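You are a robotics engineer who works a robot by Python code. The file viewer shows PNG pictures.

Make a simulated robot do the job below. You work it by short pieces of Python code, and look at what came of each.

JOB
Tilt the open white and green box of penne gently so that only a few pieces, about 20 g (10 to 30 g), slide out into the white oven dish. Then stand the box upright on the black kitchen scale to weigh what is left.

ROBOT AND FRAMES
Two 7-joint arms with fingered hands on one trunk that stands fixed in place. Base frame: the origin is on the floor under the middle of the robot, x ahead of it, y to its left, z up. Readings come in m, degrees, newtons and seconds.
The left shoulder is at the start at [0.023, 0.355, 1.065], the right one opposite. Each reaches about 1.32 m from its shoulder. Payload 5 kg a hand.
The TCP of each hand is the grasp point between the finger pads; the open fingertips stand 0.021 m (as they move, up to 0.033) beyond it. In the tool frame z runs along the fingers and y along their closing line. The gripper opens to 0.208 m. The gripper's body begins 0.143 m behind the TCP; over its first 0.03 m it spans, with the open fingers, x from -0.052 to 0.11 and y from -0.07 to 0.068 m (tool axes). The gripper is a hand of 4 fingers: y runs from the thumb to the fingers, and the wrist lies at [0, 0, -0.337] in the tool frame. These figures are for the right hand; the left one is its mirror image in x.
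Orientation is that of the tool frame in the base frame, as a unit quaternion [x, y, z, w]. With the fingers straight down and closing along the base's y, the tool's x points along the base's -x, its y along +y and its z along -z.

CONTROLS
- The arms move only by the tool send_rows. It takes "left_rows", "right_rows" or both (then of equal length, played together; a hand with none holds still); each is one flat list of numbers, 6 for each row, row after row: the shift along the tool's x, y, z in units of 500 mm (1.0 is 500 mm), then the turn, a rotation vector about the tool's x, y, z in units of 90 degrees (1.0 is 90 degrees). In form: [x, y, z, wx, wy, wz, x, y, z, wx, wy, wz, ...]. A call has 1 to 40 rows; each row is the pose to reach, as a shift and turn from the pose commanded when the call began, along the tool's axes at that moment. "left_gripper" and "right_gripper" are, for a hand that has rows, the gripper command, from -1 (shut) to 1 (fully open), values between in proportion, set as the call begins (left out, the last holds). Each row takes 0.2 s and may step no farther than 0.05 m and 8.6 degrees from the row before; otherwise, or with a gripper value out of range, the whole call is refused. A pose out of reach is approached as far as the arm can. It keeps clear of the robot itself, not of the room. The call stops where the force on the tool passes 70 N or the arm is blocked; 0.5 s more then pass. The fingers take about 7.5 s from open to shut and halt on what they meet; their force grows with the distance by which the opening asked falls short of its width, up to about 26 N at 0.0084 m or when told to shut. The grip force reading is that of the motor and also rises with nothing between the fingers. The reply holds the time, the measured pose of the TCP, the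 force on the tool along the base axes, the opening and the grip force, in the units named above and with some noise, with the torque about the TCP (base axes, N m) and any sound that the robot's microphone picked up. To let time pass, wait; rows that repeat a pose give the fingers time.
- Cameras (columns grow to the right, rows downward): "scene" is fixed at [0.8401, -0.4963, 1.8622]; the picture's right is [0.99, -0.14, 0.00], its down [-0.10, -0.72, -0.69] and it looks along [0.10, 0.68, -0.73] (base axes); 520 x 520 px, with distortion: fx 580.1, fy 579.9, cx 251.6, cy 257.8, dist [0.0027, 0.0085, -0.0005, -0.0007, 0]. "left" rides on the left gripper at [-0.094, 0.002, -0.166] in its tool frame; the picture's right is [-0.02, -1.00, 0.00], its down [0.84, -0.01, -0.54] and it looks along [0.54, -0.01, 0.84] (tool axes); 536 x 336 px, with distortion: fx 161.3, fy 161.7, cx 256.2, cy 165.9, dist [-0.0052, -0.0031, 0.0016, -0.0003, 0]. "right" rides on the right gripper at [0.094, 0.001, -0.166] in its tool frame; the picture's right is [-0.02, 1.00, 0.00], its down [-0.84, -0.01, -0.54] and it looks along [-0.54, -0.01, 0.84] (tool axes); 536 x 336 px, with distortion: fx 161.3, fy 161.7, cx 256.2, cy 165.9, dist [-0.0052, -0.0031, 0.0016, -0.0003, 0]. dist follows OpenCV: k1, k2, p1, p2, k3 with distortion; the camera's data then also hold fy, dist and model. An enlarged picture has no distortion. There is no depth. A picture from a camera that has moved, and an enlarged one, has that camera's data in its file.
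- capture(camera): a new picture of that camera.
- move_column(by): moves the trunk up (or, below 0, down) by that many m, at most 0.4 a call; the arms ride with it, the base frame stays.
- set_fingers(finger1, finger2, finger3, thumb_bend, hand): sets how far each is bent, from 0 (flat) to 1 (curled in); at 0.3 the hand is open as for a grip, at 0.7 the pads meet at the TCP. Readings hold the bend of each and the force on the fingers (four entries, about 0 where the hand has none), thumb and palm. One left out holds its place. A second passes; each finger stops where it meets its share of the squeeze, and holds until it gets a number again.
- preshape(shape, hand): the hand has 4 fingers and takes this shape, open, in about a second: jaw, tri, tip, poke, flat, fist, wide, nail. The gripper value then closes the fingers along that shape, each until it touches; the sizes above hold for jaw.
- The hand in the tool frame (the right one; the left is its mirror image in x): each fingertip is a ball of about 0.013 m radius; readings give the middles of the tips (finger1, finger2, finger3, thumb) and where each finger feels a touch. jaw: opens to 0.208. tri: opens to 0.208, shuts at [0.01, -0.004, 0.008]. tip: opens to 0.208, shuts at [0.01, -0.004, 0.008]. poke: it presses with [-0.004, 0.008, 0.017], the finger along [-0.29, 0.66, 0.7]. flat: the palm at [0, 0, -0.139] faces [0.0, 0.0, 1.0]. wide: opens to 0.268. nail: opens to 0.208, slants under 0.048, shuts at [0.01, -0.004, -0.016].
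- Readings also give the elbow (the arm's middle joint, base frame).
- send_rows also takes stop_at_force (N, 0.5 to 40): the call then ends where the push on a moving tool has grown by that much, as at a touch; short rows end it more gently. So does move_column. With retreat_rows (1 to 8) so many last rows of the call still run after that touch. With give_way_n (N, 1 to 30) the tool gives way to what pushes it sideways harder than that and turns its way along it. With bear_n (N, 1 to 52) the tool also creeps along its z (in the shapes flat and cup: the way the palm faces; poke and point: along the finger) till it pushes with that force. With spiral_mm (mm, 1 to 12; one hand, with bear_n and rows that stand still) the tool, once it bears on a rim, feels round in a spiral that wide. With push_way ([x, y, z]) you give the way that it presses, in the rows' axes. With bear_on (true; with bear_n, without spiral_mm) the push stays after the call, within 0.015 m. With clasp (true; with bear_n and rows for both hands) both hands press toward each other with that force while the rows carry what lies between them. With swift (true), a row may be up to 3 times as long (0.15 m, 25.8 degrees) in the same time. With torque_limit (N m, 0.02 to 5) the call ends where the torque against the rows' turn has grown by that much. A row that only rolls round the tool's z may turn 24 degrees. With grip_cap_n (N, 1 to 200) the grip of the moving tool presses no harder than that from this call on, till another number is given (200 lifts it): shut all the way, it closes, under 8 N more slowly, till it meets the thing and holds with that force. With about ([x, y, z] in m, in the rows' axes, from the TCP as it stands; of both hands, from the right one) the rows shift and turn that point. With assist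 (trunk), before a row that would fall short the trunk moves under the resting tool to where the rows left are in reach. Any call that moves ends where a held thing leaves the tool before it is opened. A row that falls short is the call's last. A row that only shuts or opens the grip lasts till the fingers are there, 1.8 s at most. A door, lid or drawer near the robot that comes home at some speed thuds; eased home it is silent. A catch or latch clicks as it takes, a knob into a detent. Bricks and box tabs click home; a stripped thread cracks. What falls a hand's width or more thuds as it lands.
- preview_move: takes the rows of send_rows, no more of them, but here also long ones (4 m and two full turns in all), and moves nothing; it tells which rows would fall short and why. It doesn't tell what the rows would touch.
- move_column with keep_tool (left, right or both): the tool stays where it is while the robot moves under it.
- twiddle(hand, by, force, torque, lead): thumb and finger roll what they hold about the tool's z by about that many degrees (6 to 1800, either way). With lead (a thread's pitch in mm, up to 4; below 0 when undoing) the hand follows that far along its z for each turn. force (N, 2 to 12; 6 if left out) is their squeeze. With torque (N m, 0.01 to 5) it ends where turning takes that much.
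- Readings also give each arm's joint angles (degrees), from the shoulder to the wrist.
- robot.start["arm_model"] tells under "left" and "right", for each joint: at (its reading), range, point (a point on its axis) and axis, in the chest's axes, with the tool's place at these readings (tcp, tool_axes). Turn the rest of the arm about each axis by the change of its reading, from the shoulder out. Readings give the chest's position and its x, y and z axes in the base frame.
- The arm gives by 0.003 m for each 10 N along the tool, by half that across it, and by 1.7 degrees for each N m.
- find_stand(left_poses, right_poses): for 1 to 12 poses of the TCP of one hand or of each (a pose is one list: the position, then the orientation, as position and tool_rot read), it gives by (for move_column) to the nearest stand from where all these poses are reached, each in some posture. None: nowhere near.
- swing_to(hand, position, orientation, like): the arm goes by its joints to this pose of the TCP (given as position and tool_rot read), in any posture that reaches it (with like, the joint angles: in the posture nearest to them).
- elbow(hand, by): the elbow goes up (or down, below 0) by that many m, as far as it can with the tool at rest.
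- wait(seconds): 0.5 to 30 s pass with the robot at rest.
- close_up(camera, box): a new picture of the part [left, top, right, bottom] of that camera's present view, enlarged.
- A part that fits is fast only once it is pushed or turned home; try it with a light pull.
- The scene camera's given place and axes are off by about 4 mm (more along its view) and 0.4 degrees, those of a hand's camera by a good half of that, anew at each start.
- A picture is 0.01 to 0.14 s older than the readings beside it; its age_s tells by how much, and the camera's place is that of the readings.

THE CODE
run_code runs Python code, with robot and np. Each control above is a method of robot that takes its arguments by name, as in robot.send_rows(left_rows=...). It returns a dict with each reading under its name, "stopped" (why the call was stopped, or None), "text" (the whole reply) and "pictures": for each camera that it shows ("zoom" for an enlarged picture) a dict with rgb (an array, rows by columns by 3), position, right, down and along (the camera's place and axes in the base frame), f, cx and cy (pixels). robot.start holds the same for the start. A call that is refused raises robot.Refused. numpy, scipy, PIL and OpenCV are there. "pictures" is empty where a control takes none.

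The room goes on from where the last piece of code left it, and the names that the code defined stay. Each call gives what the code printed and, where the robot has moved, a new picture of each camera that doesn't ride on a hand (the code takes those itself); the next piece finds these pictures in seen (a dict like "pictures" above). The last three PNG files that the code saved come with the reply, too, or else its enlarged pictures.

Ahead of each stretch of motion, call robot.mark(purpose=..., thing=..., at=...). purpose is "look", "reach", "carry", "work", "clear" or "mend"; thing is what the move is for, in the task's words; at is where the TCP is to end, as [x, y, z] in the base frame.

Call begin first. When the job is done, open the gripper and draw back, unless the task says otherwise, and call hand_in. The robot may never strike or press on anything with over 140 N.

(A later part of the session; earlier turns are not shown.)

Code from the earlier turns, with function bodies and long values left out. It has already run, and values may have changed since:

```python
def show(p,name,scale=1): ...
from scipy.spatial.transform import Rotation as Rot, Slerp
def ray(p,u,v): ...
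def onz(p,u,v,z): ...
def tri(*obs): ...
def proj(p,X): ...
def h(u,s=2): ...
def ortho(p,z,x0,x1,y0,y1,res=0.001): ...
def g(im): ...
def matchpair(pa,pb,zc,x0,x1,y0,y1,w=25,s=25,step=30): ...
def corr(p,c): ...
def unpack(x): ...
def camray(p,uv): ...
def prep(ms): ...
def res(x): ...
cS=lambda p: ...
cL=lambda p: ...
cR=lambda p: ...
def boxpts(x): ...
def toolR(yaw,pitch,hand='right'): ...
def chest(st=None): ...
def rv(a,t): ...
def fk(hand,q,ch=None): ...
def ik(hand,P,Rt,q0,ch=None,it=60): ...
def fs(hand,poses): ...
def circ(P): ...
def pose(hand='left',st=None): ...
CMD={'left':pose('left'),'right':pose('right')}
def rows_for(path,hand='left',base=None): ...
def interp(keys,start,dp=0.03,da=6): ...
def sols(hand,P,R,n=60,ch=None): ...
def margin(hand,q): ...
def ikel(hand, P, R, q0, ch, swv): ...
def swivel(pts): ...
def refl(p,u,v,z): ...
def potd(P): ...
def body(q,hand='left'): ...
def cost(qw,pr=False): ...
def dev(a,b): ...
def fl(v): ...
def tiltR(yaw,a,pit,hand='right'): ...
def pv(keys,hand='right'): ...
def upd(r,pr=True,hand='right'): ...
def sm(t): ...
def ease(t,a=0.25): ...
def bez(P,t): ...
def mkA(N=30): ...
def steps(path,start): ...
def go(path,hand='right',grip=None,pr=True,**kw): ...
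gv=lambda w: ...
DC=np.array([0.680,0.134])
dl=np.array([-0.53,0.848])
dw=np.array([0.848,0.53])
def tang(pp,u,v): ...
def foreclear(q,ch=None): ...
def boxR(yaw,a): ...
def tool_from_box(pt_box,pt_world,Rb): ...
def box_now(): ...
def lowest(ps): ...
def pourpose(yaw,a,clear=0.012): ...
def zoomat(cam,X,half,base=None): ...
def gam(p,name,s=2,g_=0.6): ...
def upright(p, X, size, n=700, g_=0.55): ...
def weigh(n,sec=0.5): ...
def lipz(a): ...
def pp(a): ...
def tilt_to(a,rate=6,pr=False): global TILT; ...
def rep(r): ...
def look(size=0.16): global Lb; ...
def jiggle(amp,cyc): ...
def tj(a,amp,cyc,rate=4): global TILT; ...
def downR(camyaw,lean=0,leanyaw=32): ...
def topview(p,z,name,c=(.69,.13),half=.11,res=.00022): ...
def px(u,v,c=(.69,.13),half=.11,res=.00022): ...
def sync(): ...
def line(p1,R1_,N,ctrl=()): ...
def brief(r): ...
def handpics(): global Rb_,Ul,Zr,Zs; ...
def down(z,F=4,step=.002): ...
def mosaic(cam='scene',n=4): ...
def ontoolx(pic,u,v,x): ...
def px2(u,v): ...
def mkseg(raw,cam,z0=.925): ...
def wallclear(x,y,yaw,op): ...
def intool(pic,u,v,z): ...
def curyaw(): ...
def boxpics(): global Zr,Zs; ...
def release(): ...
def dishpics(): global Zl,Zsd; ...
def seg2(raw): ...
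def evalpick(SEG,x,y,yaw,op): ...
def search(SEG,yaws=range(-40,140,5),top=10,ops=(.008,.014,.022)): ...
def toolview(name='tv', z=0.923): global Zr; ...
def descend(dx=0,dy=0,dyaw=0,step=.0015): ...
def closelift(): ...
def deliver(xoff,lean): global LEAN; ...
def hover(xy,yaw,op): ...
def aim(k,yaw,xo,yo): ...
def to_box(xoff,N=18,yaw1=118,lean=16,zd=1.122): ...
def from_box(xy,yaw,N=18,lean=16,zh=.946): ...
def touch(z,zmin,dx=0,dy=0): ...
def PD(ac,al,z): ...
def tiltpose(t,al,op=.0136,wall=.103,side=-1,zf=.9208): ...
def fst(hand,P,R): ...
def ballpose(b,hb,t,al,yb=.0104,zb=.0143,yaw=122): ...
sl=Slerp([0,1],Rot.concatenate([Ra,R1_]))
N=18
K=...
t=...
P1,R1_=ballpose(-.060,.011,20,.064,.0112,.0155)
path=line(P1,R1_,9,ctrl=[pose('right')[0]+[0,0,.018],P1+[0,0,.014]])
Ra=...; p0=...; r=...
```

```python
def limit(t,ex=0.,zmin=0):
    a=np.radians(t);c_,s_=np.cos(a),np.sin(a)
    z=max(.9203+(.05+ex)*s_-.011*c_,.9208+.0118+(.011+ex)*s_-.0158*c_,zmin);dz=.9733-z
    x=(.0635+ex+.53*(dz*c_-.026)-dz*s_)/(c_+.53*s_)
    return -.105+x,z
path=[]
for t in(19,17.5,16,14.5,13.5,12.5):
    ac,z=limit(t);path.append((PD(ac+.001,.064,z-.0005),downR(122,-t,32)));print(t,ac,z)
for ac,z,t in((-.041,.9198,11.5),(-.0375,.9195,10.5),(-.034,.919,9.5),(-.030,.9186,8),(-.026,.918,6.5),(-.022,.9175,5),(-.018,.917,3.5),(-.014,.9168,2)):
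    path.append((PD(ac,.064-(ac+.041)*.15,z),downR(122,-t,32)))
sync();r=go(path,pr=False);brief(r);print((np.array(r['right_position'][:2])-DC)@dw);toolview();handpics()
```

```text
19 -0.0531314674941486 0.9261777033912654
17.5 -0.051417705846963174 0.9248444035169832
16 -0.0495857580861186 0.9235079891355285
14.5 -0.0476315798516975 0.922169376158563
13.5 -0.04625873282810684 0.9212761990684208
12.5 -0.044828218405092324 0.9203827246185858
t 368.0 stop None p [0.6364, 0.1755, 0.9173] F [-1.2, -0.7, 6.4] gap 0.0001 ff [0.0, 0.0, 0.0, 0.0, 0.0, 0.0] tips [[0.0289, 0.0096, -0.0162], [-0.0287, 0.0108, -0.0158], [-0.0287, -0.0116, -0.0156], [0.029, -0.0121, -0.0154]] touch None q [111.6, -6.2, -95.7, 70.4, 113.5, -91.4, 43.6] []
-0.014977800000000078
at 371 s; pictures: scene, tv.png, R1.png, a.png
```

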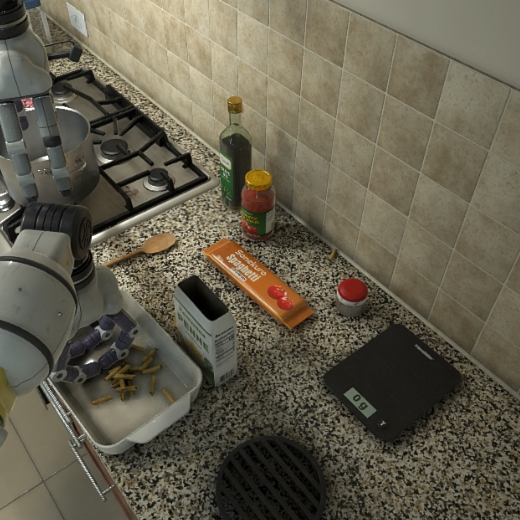

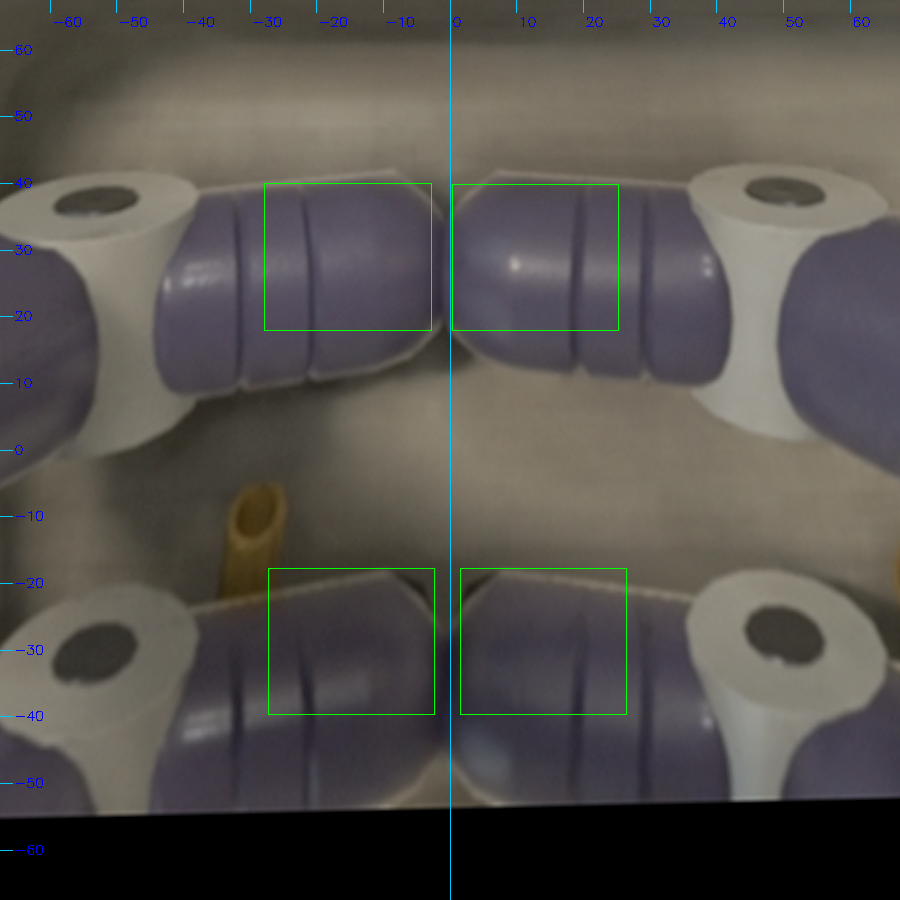

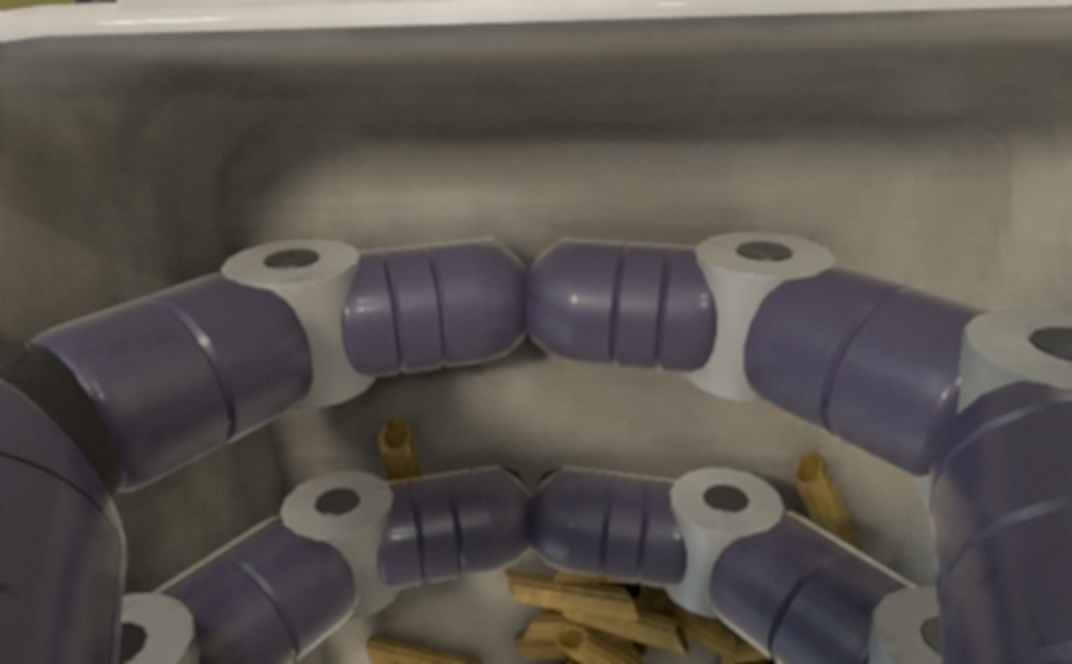

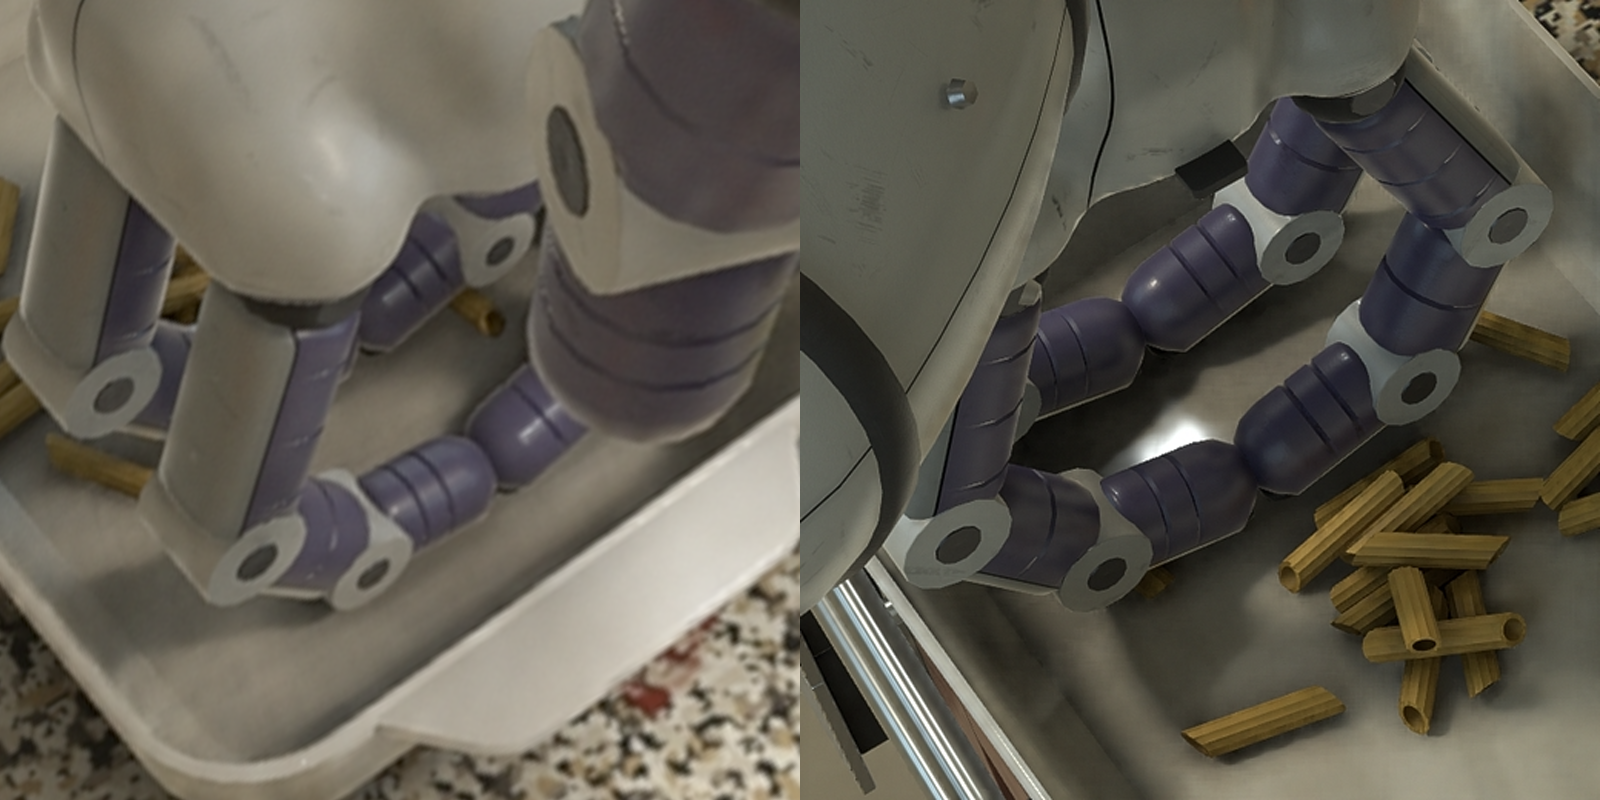

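```python
p0,Ra=sync()
ac,z=limit(12,.008);P1=PD(ac+.001,.063,z+.004)
path=line(P1,downR(122,-12,32),8,ctrl=[p0+[0,0,.022],P1+[0,0,.014]])
r=go(path[:2],pr=False)
path=path[2:]
for t in(12,11,10,9):
    ac,z=limit(t,.008);path.append((PD(ac+.001,.063,z-.0003),downR(122,-t,32)));print(t,ac,z)
for ac,z,t in((-.028,.9195,8),(-.024,.919,7),(-.020,.9186,6),(-.016,.9182,4.5),(-.012,.9178,3),(-.008,.9175,2),(-.004,.9174,1.5)):
    path.append((PD(ac,.063,z),downR(122,-t,32)))
r=go(path,pr=False,grip=gv(.012),grip_cap_n=200);brief(r);print((np.array(r['right_position'][:2])-DC)@dw);toolview();handpics()
```

```text
12 -0.03721478079290193 0.9215992544593582
11 -0.03569159334745797 0.9207156614136812
10 -0.03426888050439031 0.9203393528780788
9 -0.0328016580029737 0.9199667790543612
t 378.9 stop None p [0.6427, 0.1861, 0.9173] F [-1.5, -2.0, 8.8] gap 0.012 ff [4.3, 4.0, 0.0, 0.0, 0.1, 0.0] tips [[0.0288, 0.0192, -0.0148], [-0.0287, 0.0188, -0.0152], [-0.0285, -0.019, -0.0146], [0.0291, -0.0192, -0.0169]] touch [[0.03, 0.0196, -0.0029], [-0.0291, 0.0201, -0.0029], None, None] q [111.5, -7.4, -95.5, 68.3, 113.1, -91.5, 42.6] []
-0.004017400000000005
at 382 s; pictures: scene, tv.png, R1.png, a.png
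```

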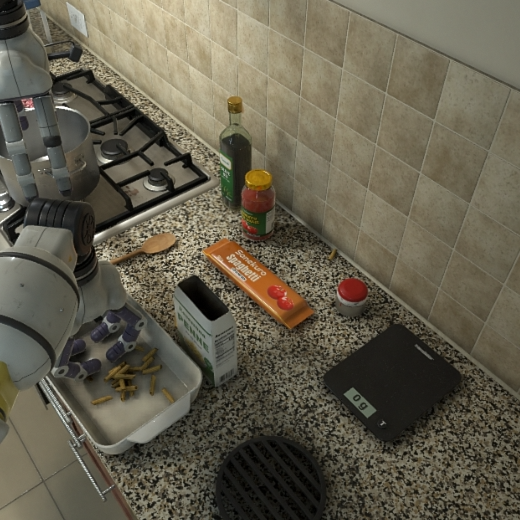

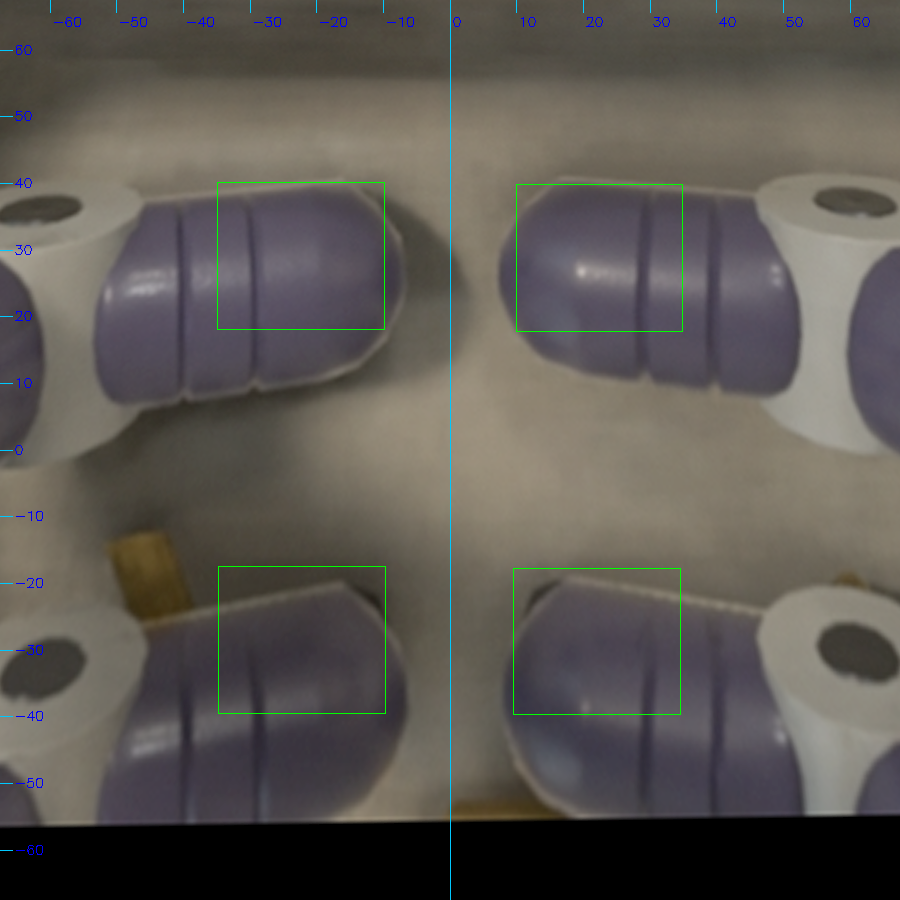

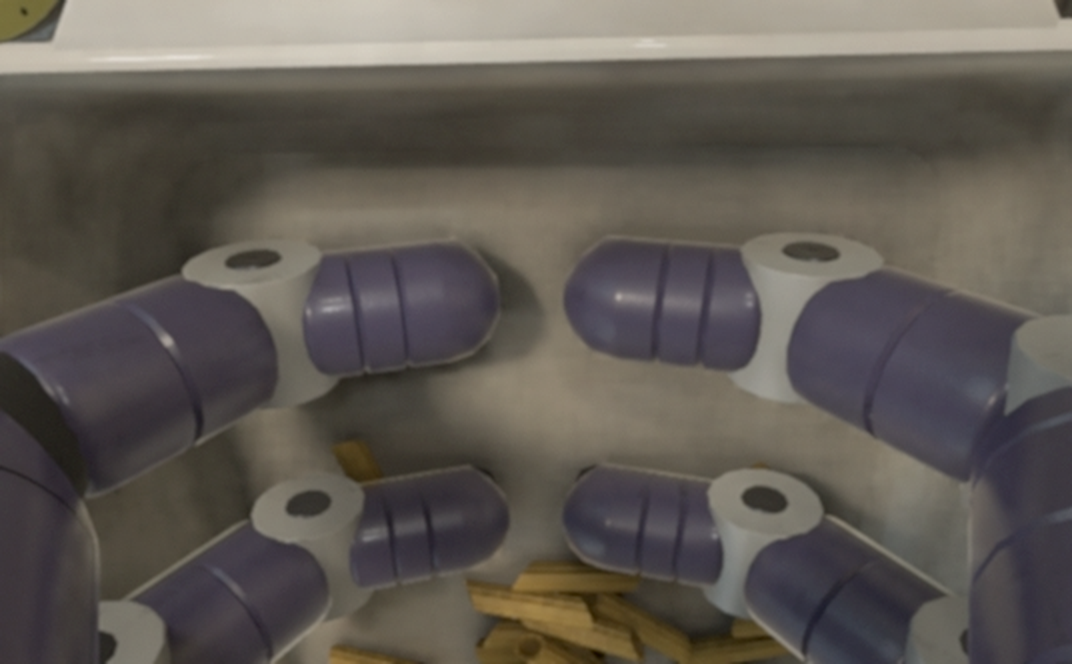

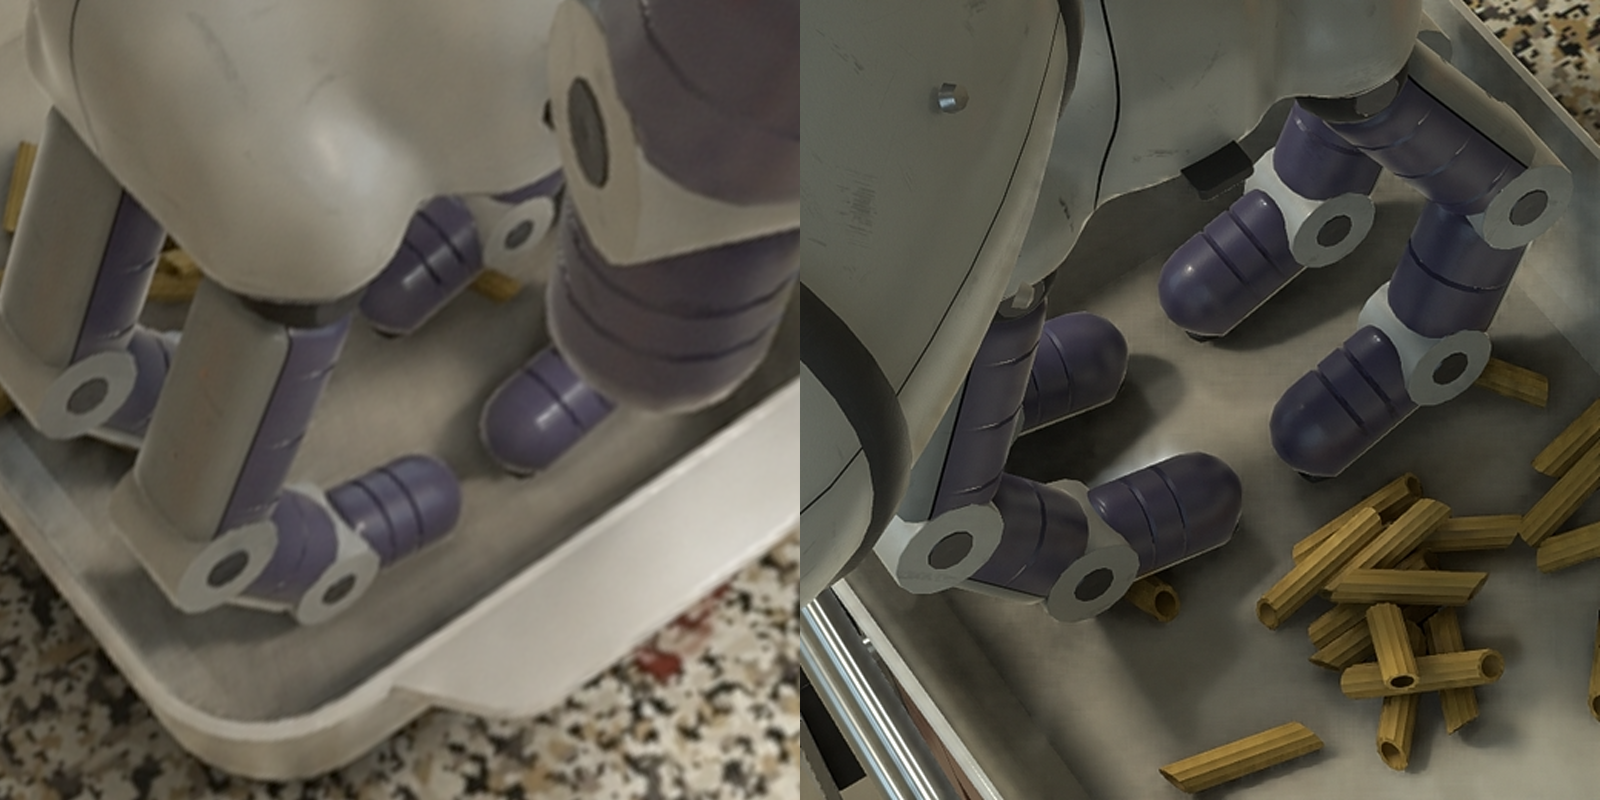

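```python
p0,Ra=sync()
ac,z=limit(11,.008);P1=PD(ac+.001,.061,z+.012)
path=line(P1,downR(122,-11,32),8,ctrl=[p0+[0,0,.022],P1+[0,0,.006]])
r=go(path,pr=False);brief(r);print((np.array(r['right_position'][:2])-DC)@dw,(np.array(r['right_position'][:2])-DC)@dl);toolview();handpics()
```

```text
t 387.2 stop None p [0.618, 0.166, 0.9304] F [-0.2, -0.2, -0.2] gap 0.0129 ff [0.1, 0.1, 0.1, 0.1, 0.0, 0.0] tips [[0.029, 0.0195, -0.0155], [-0.0291, 0.0192, -0.0156], [-0.0285, -0.0194, -0.0162], [0.0292, -0.0186, -0.0147]] touch None q [110.8, -9.7, -95.3, 62.3, 118.6, -100.1, 40.0] []
-0.03561600000000004 0.05999600000000003
at 387 s; pictures: scene, tv.png, R1.png, a.png
```

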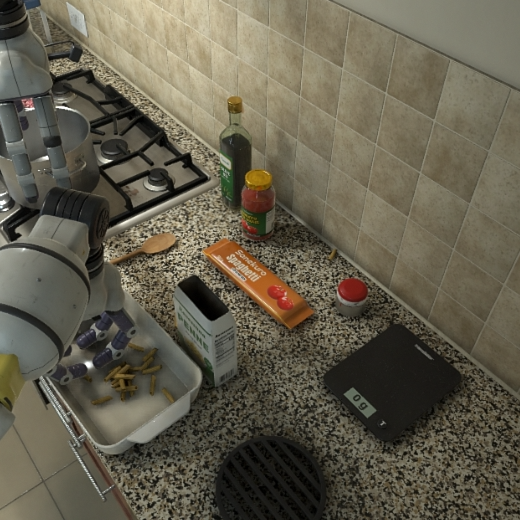

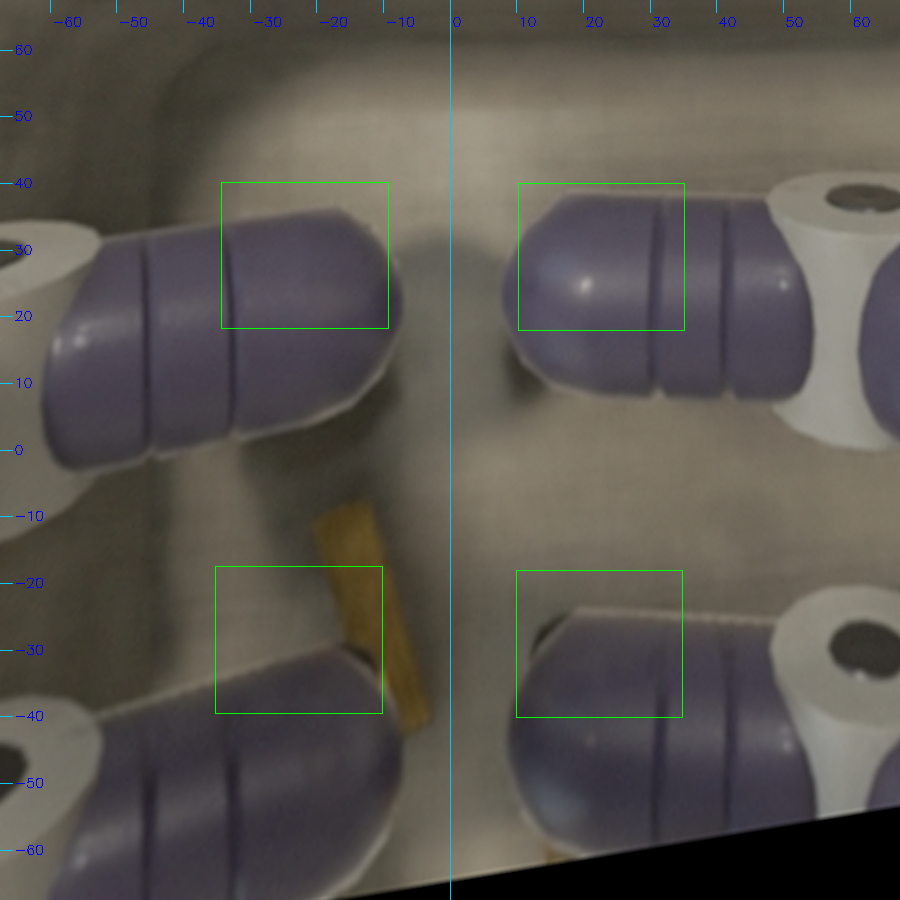

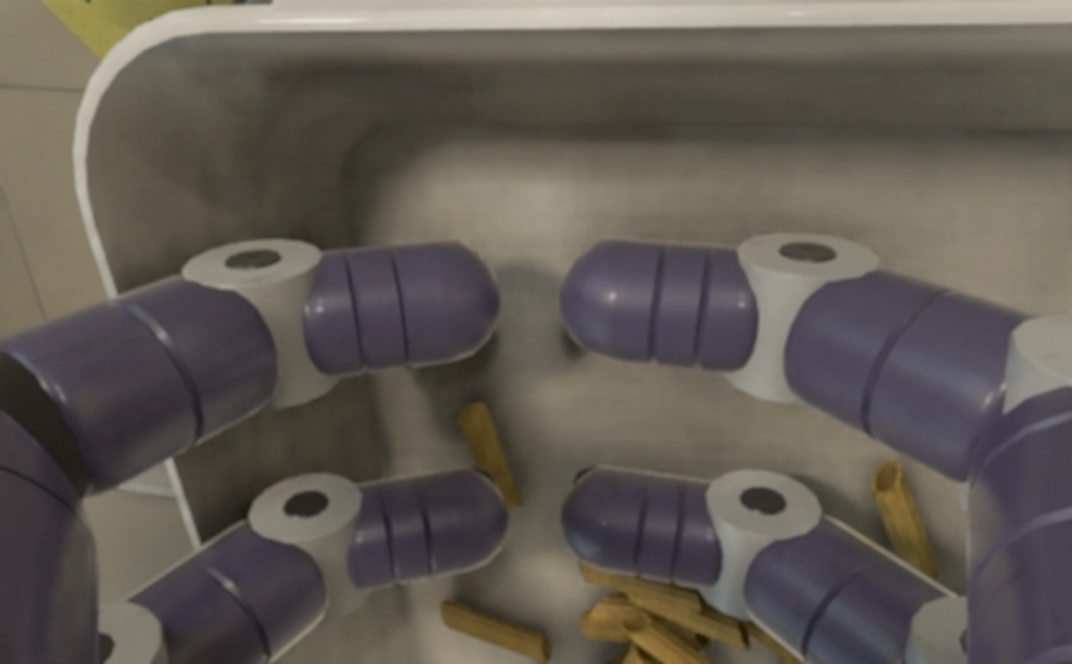

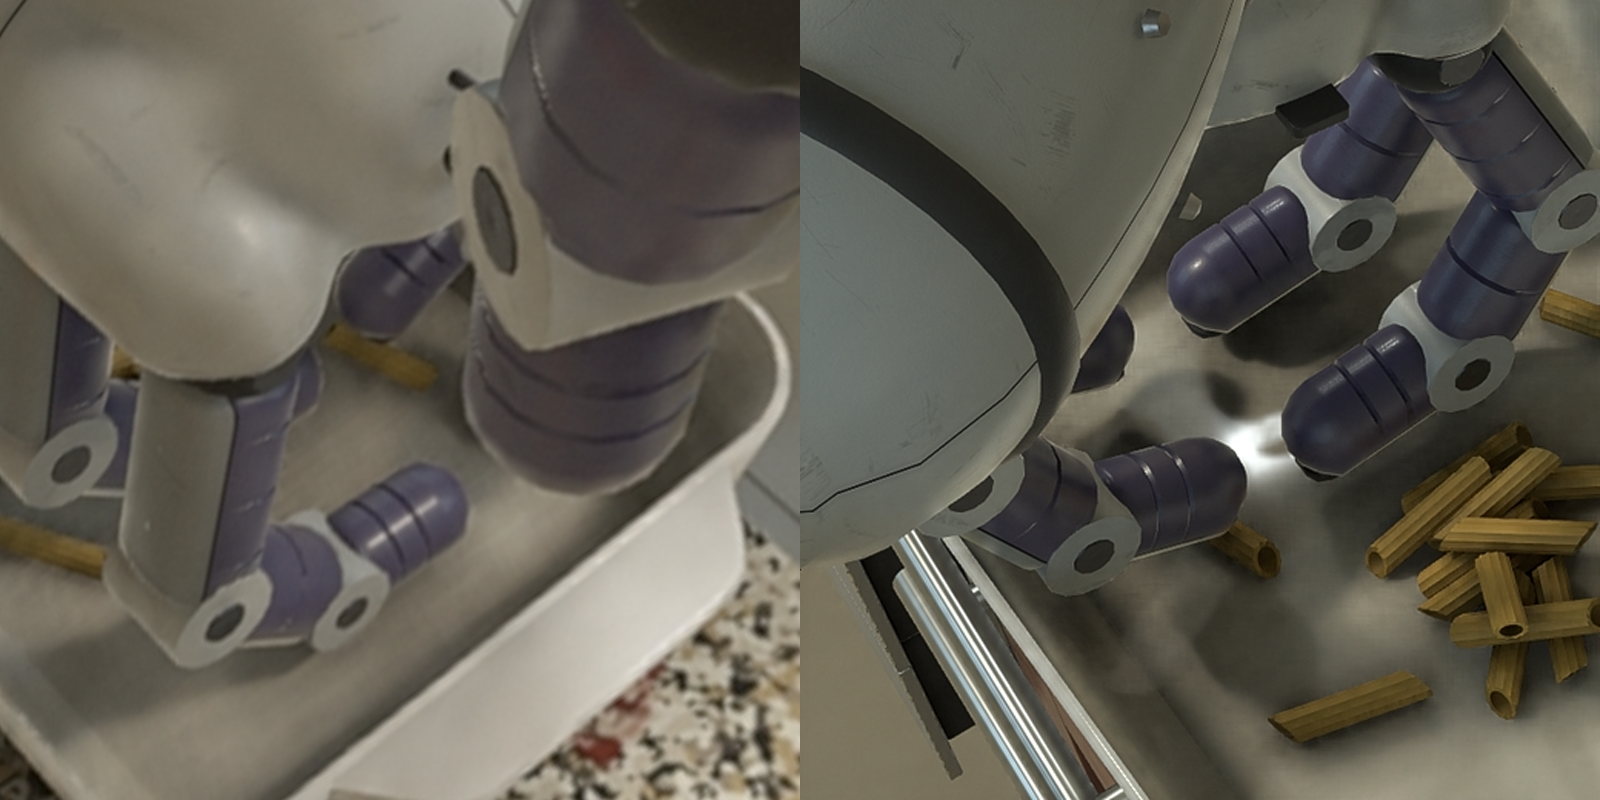

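```python
def pairpose(ac,al,zb,yaw,lean):
    R_=downR(yaw,lean,yaw);return PD(ac,al,zb)-R_.apply([-.029,0,-.0155]),R_
p0,Ra=sync()
P1,R1_=pairpose(-.0635,.028,.943,48,9)
path=line(P1,R1_,15,ctrl=[PD(-.02,.055,.975),PD(-.025,.04,.975)])
t=pv(path);print(t,steps(path,CMD['right']));assert t.startswith('every')
r=go(path,pr=False,grip=gv(.0005),grip_cap_n=2);brief(r);toolview();handpics()
```

```text
every row is in reach (np.float64(0.00834136204395193), np.float64(6.756022550149793))
t 390.7 stop None p [0.6336, 0.1478, 0.9318] F [1.0, -0.4, -0.2] gap 0.0003 ff [0.0, 0.1, 0.1, 0.1, 0.1, 0.0] tips [[0.0287, 0.0109, -0.0155], [-0.0288, 0.0111, -0.0143], [-0.0292, -0.0115, -0.0146], [0.0288, -0.012, -0.0147]] touch None q [121.3, 2.7, -103.8, 86.8, 116.8, -73.1, 120.9] []
at 391 s; pictures: scene, tv.png, R1.png, a.png
```

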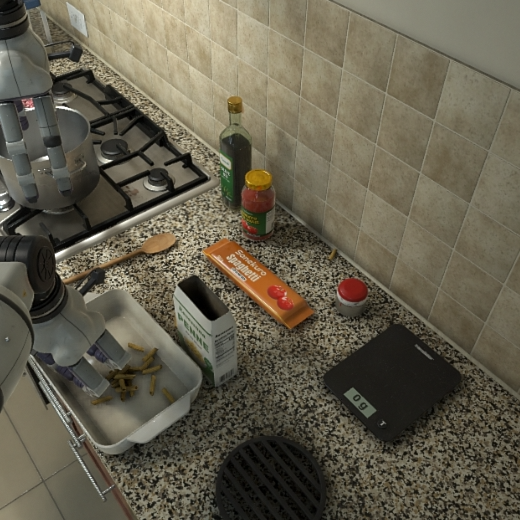

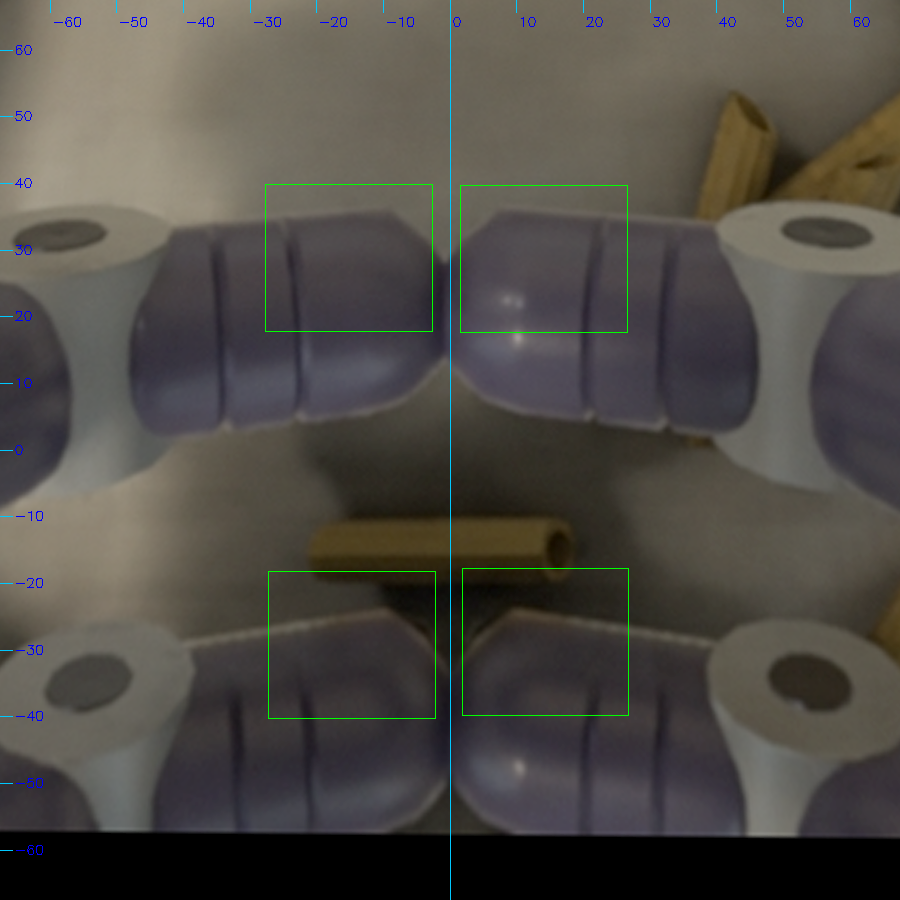

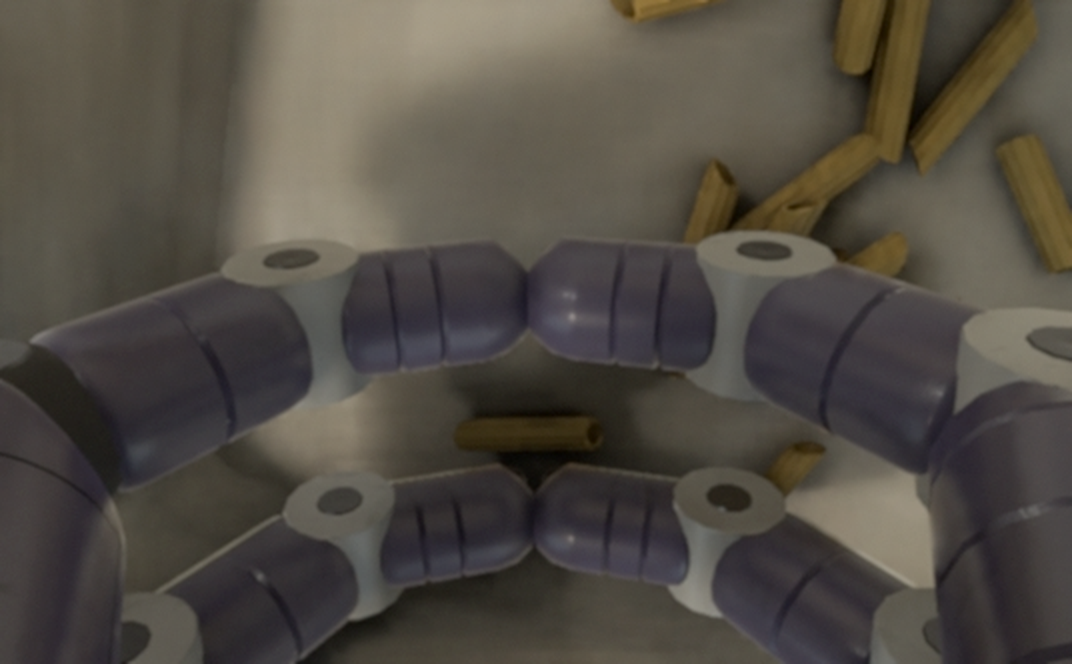

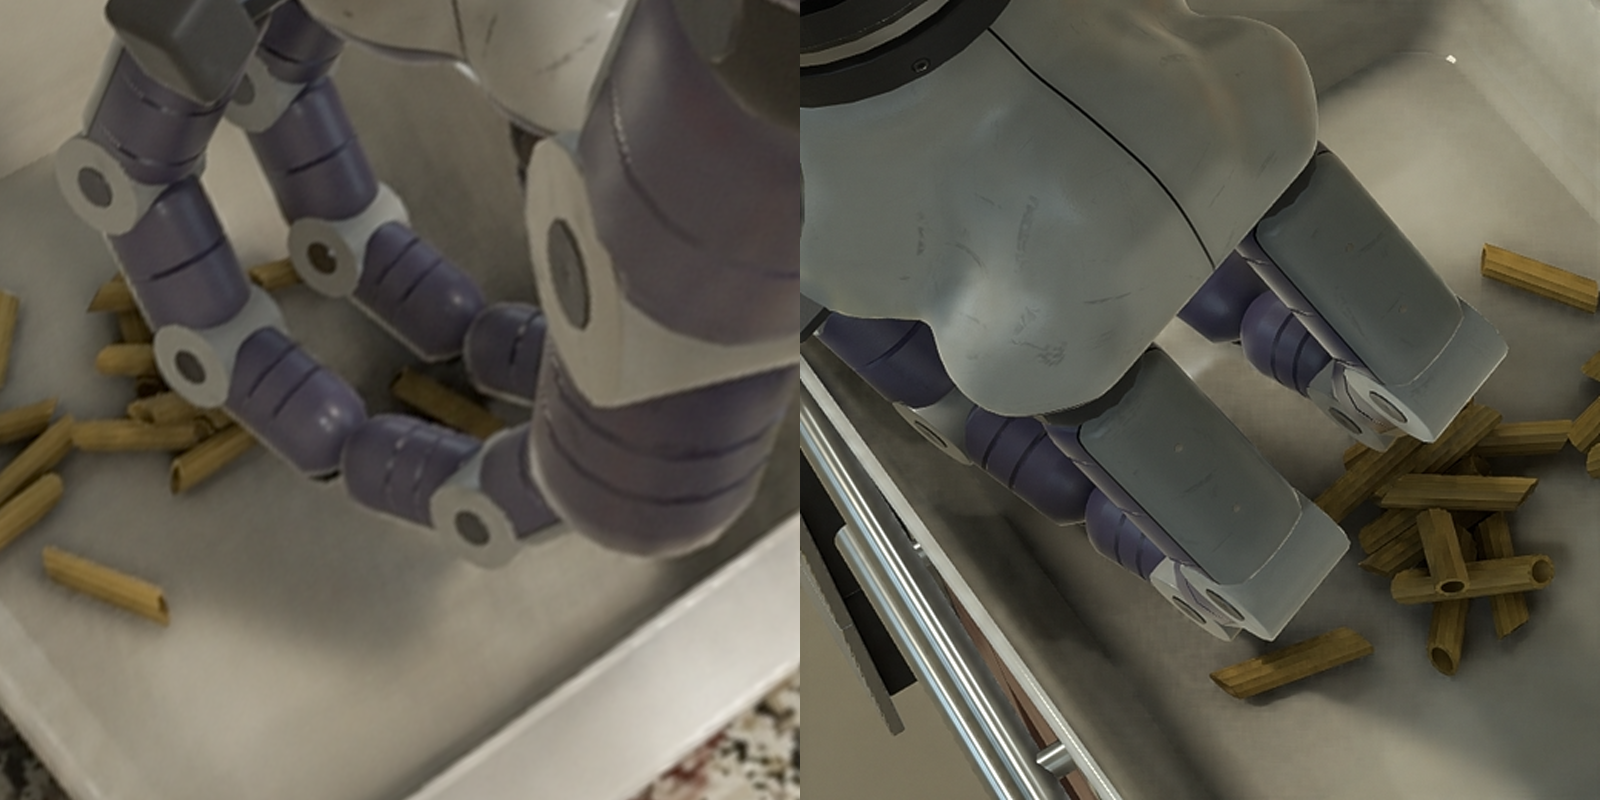

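```python
path=[pairpose(-.064,.030,z,48,9) for z in(.939,.936,.934,.9333)]
for s_ in np.linspace(0,1,11)[1:]:
    path.append(pairpose(-.064+.037*s_,.030+.022*(1-(1-s_)**1.3),.9333,48-12*s_**2,9))
sync();r=go(path,pr=False,stop_at_force=8);brief(r);toolview();handpics()
```

```text
t 394.0 stop None p [0.6532, 0.182, 0.9228] F [0.7, -0.1, 0.2] gap 0.0003 ff [0.0, 0.0, 0.0, 0.0, 0.0, 0.1] tips [[0.0291, 0.0104, -0.0145], [-0.0293, 0.0109, -0.0161], [-0.0284, -0.0112, -0.0163], [0.0288, -0.012, -0.0147]] touch None q [121.3, -3.1, -106.0, 79.7, 117.8, -73.6, 130.7] []
at 394 s; pictures: scene, tv.png, R1.png, a.png
```

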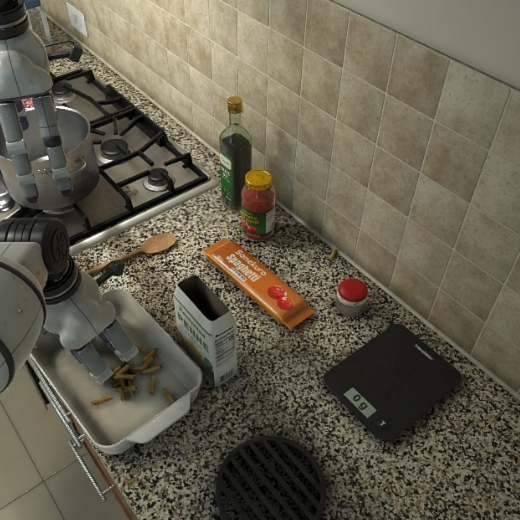

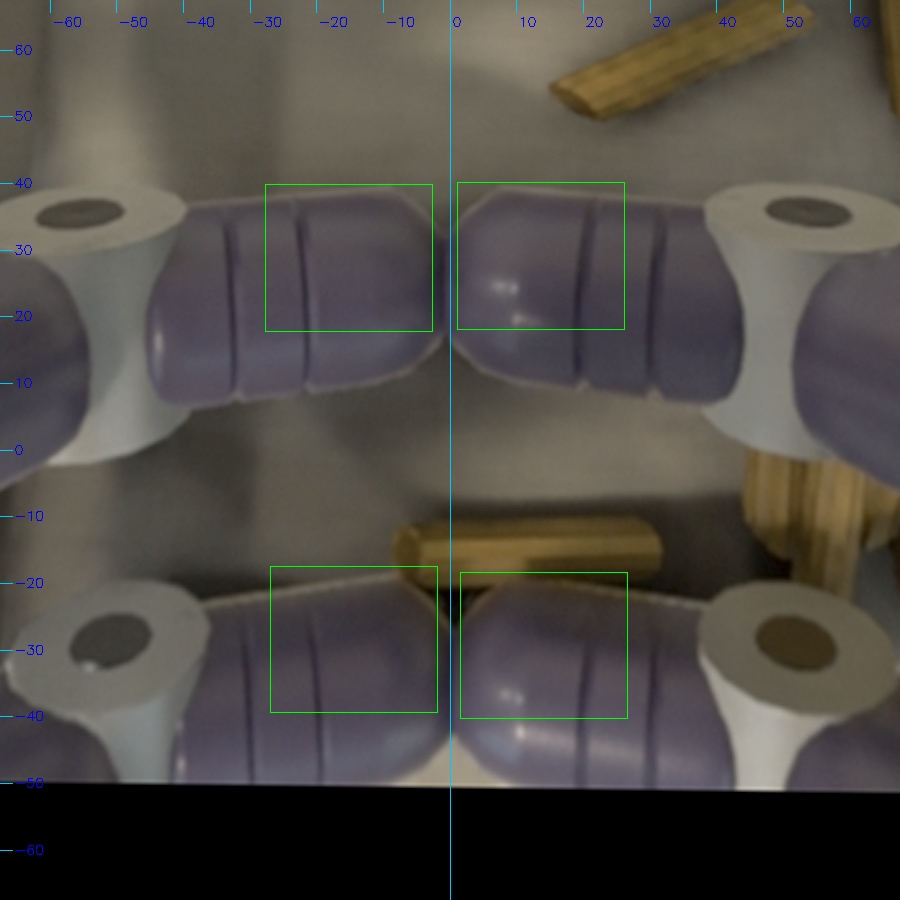

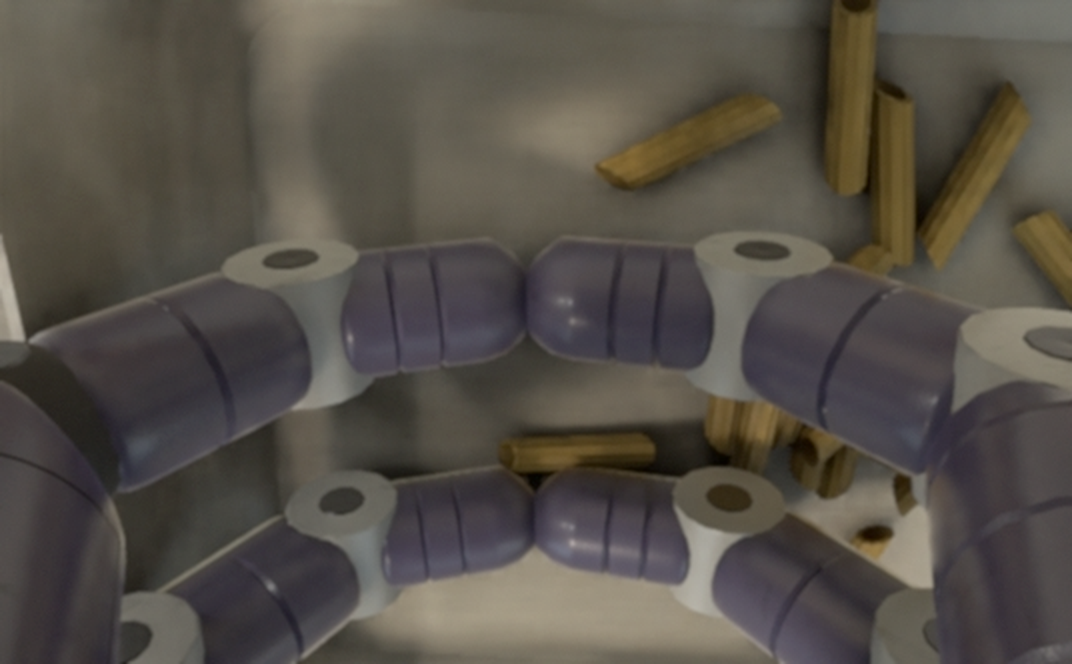

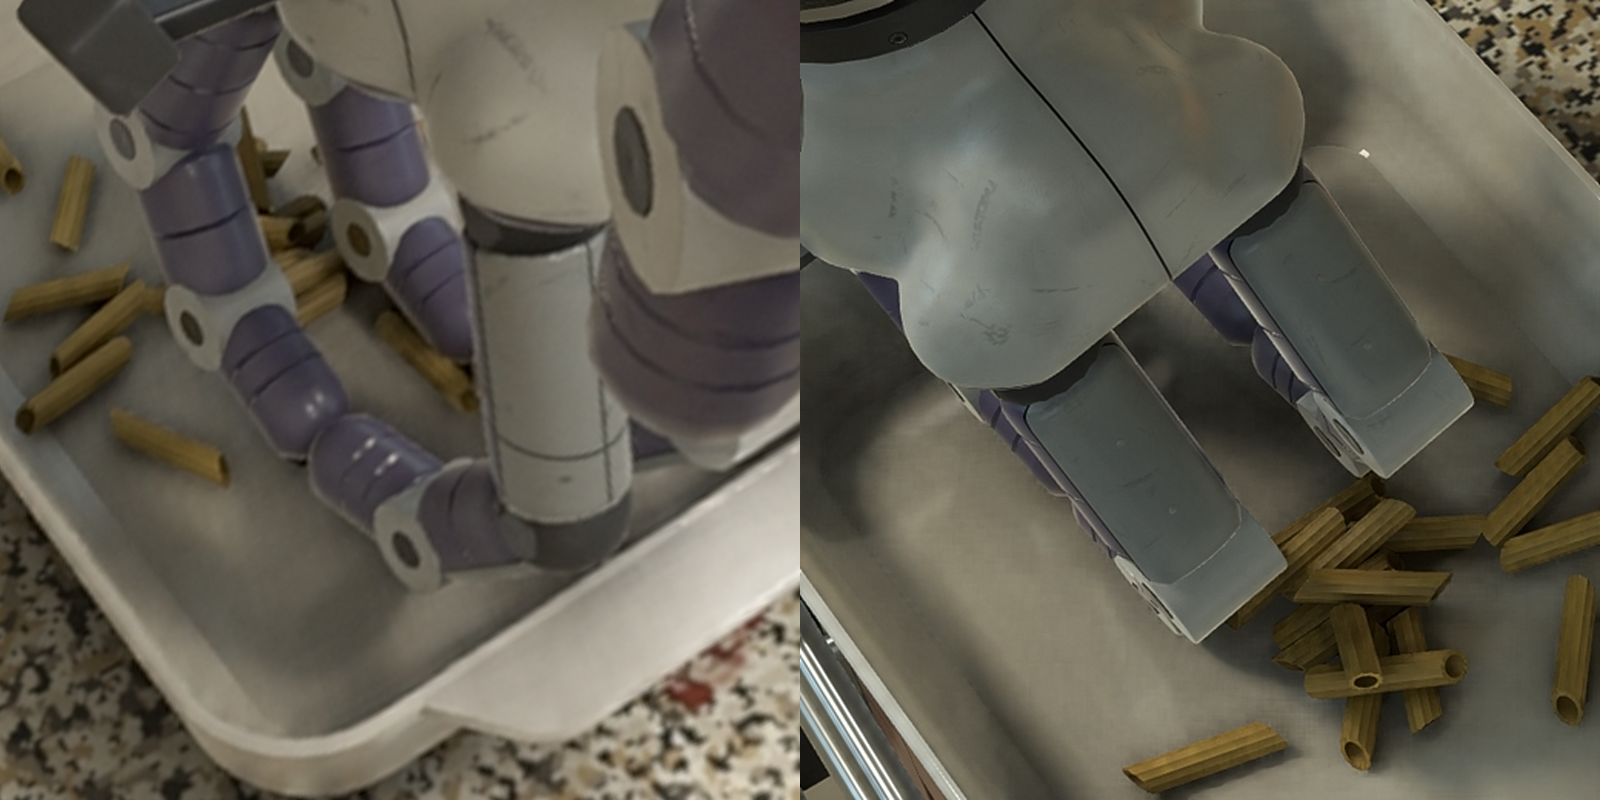

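```python
p0,Ra=sync()
path=line(PD(-.0105,.071,.932),downR(123),17,ctrl=[PD(-.003,.052,.975),PD(-.006,.06,.965)])
t=pv(path);print(t,steps(path,CMD['right']));assert t.startswith('every')
r=go(path[:3],pr=False)
r=go(path[3:],pr=False,grip=gv(.014),grip_cap_n=200);brief(r);toolview()
```

```text
every row is in reach (np.float64(0.0075054130530631214), np.float64(6.852675366664013))
t 398.7 stop None p [0.6336, 0.1895, 0.9307] F [0.4, 0.0, -0.9] gap 0.0143 ff [0.0, 0.0, 0.0, 0.1, 0.0, 0.1] tips [[0.0287, 0.02, -0.0155], [-0.0288, 0.0203, -0.0166], [-0.0296, -0.0202, -0.016], [0.029, -0.0198, -0.0161]] touch None q [113.0, -6.8, -95.4, 70.4, 113.6, -90.2, 43.0] []
at 399 s; pictures: scene, tv.png
```

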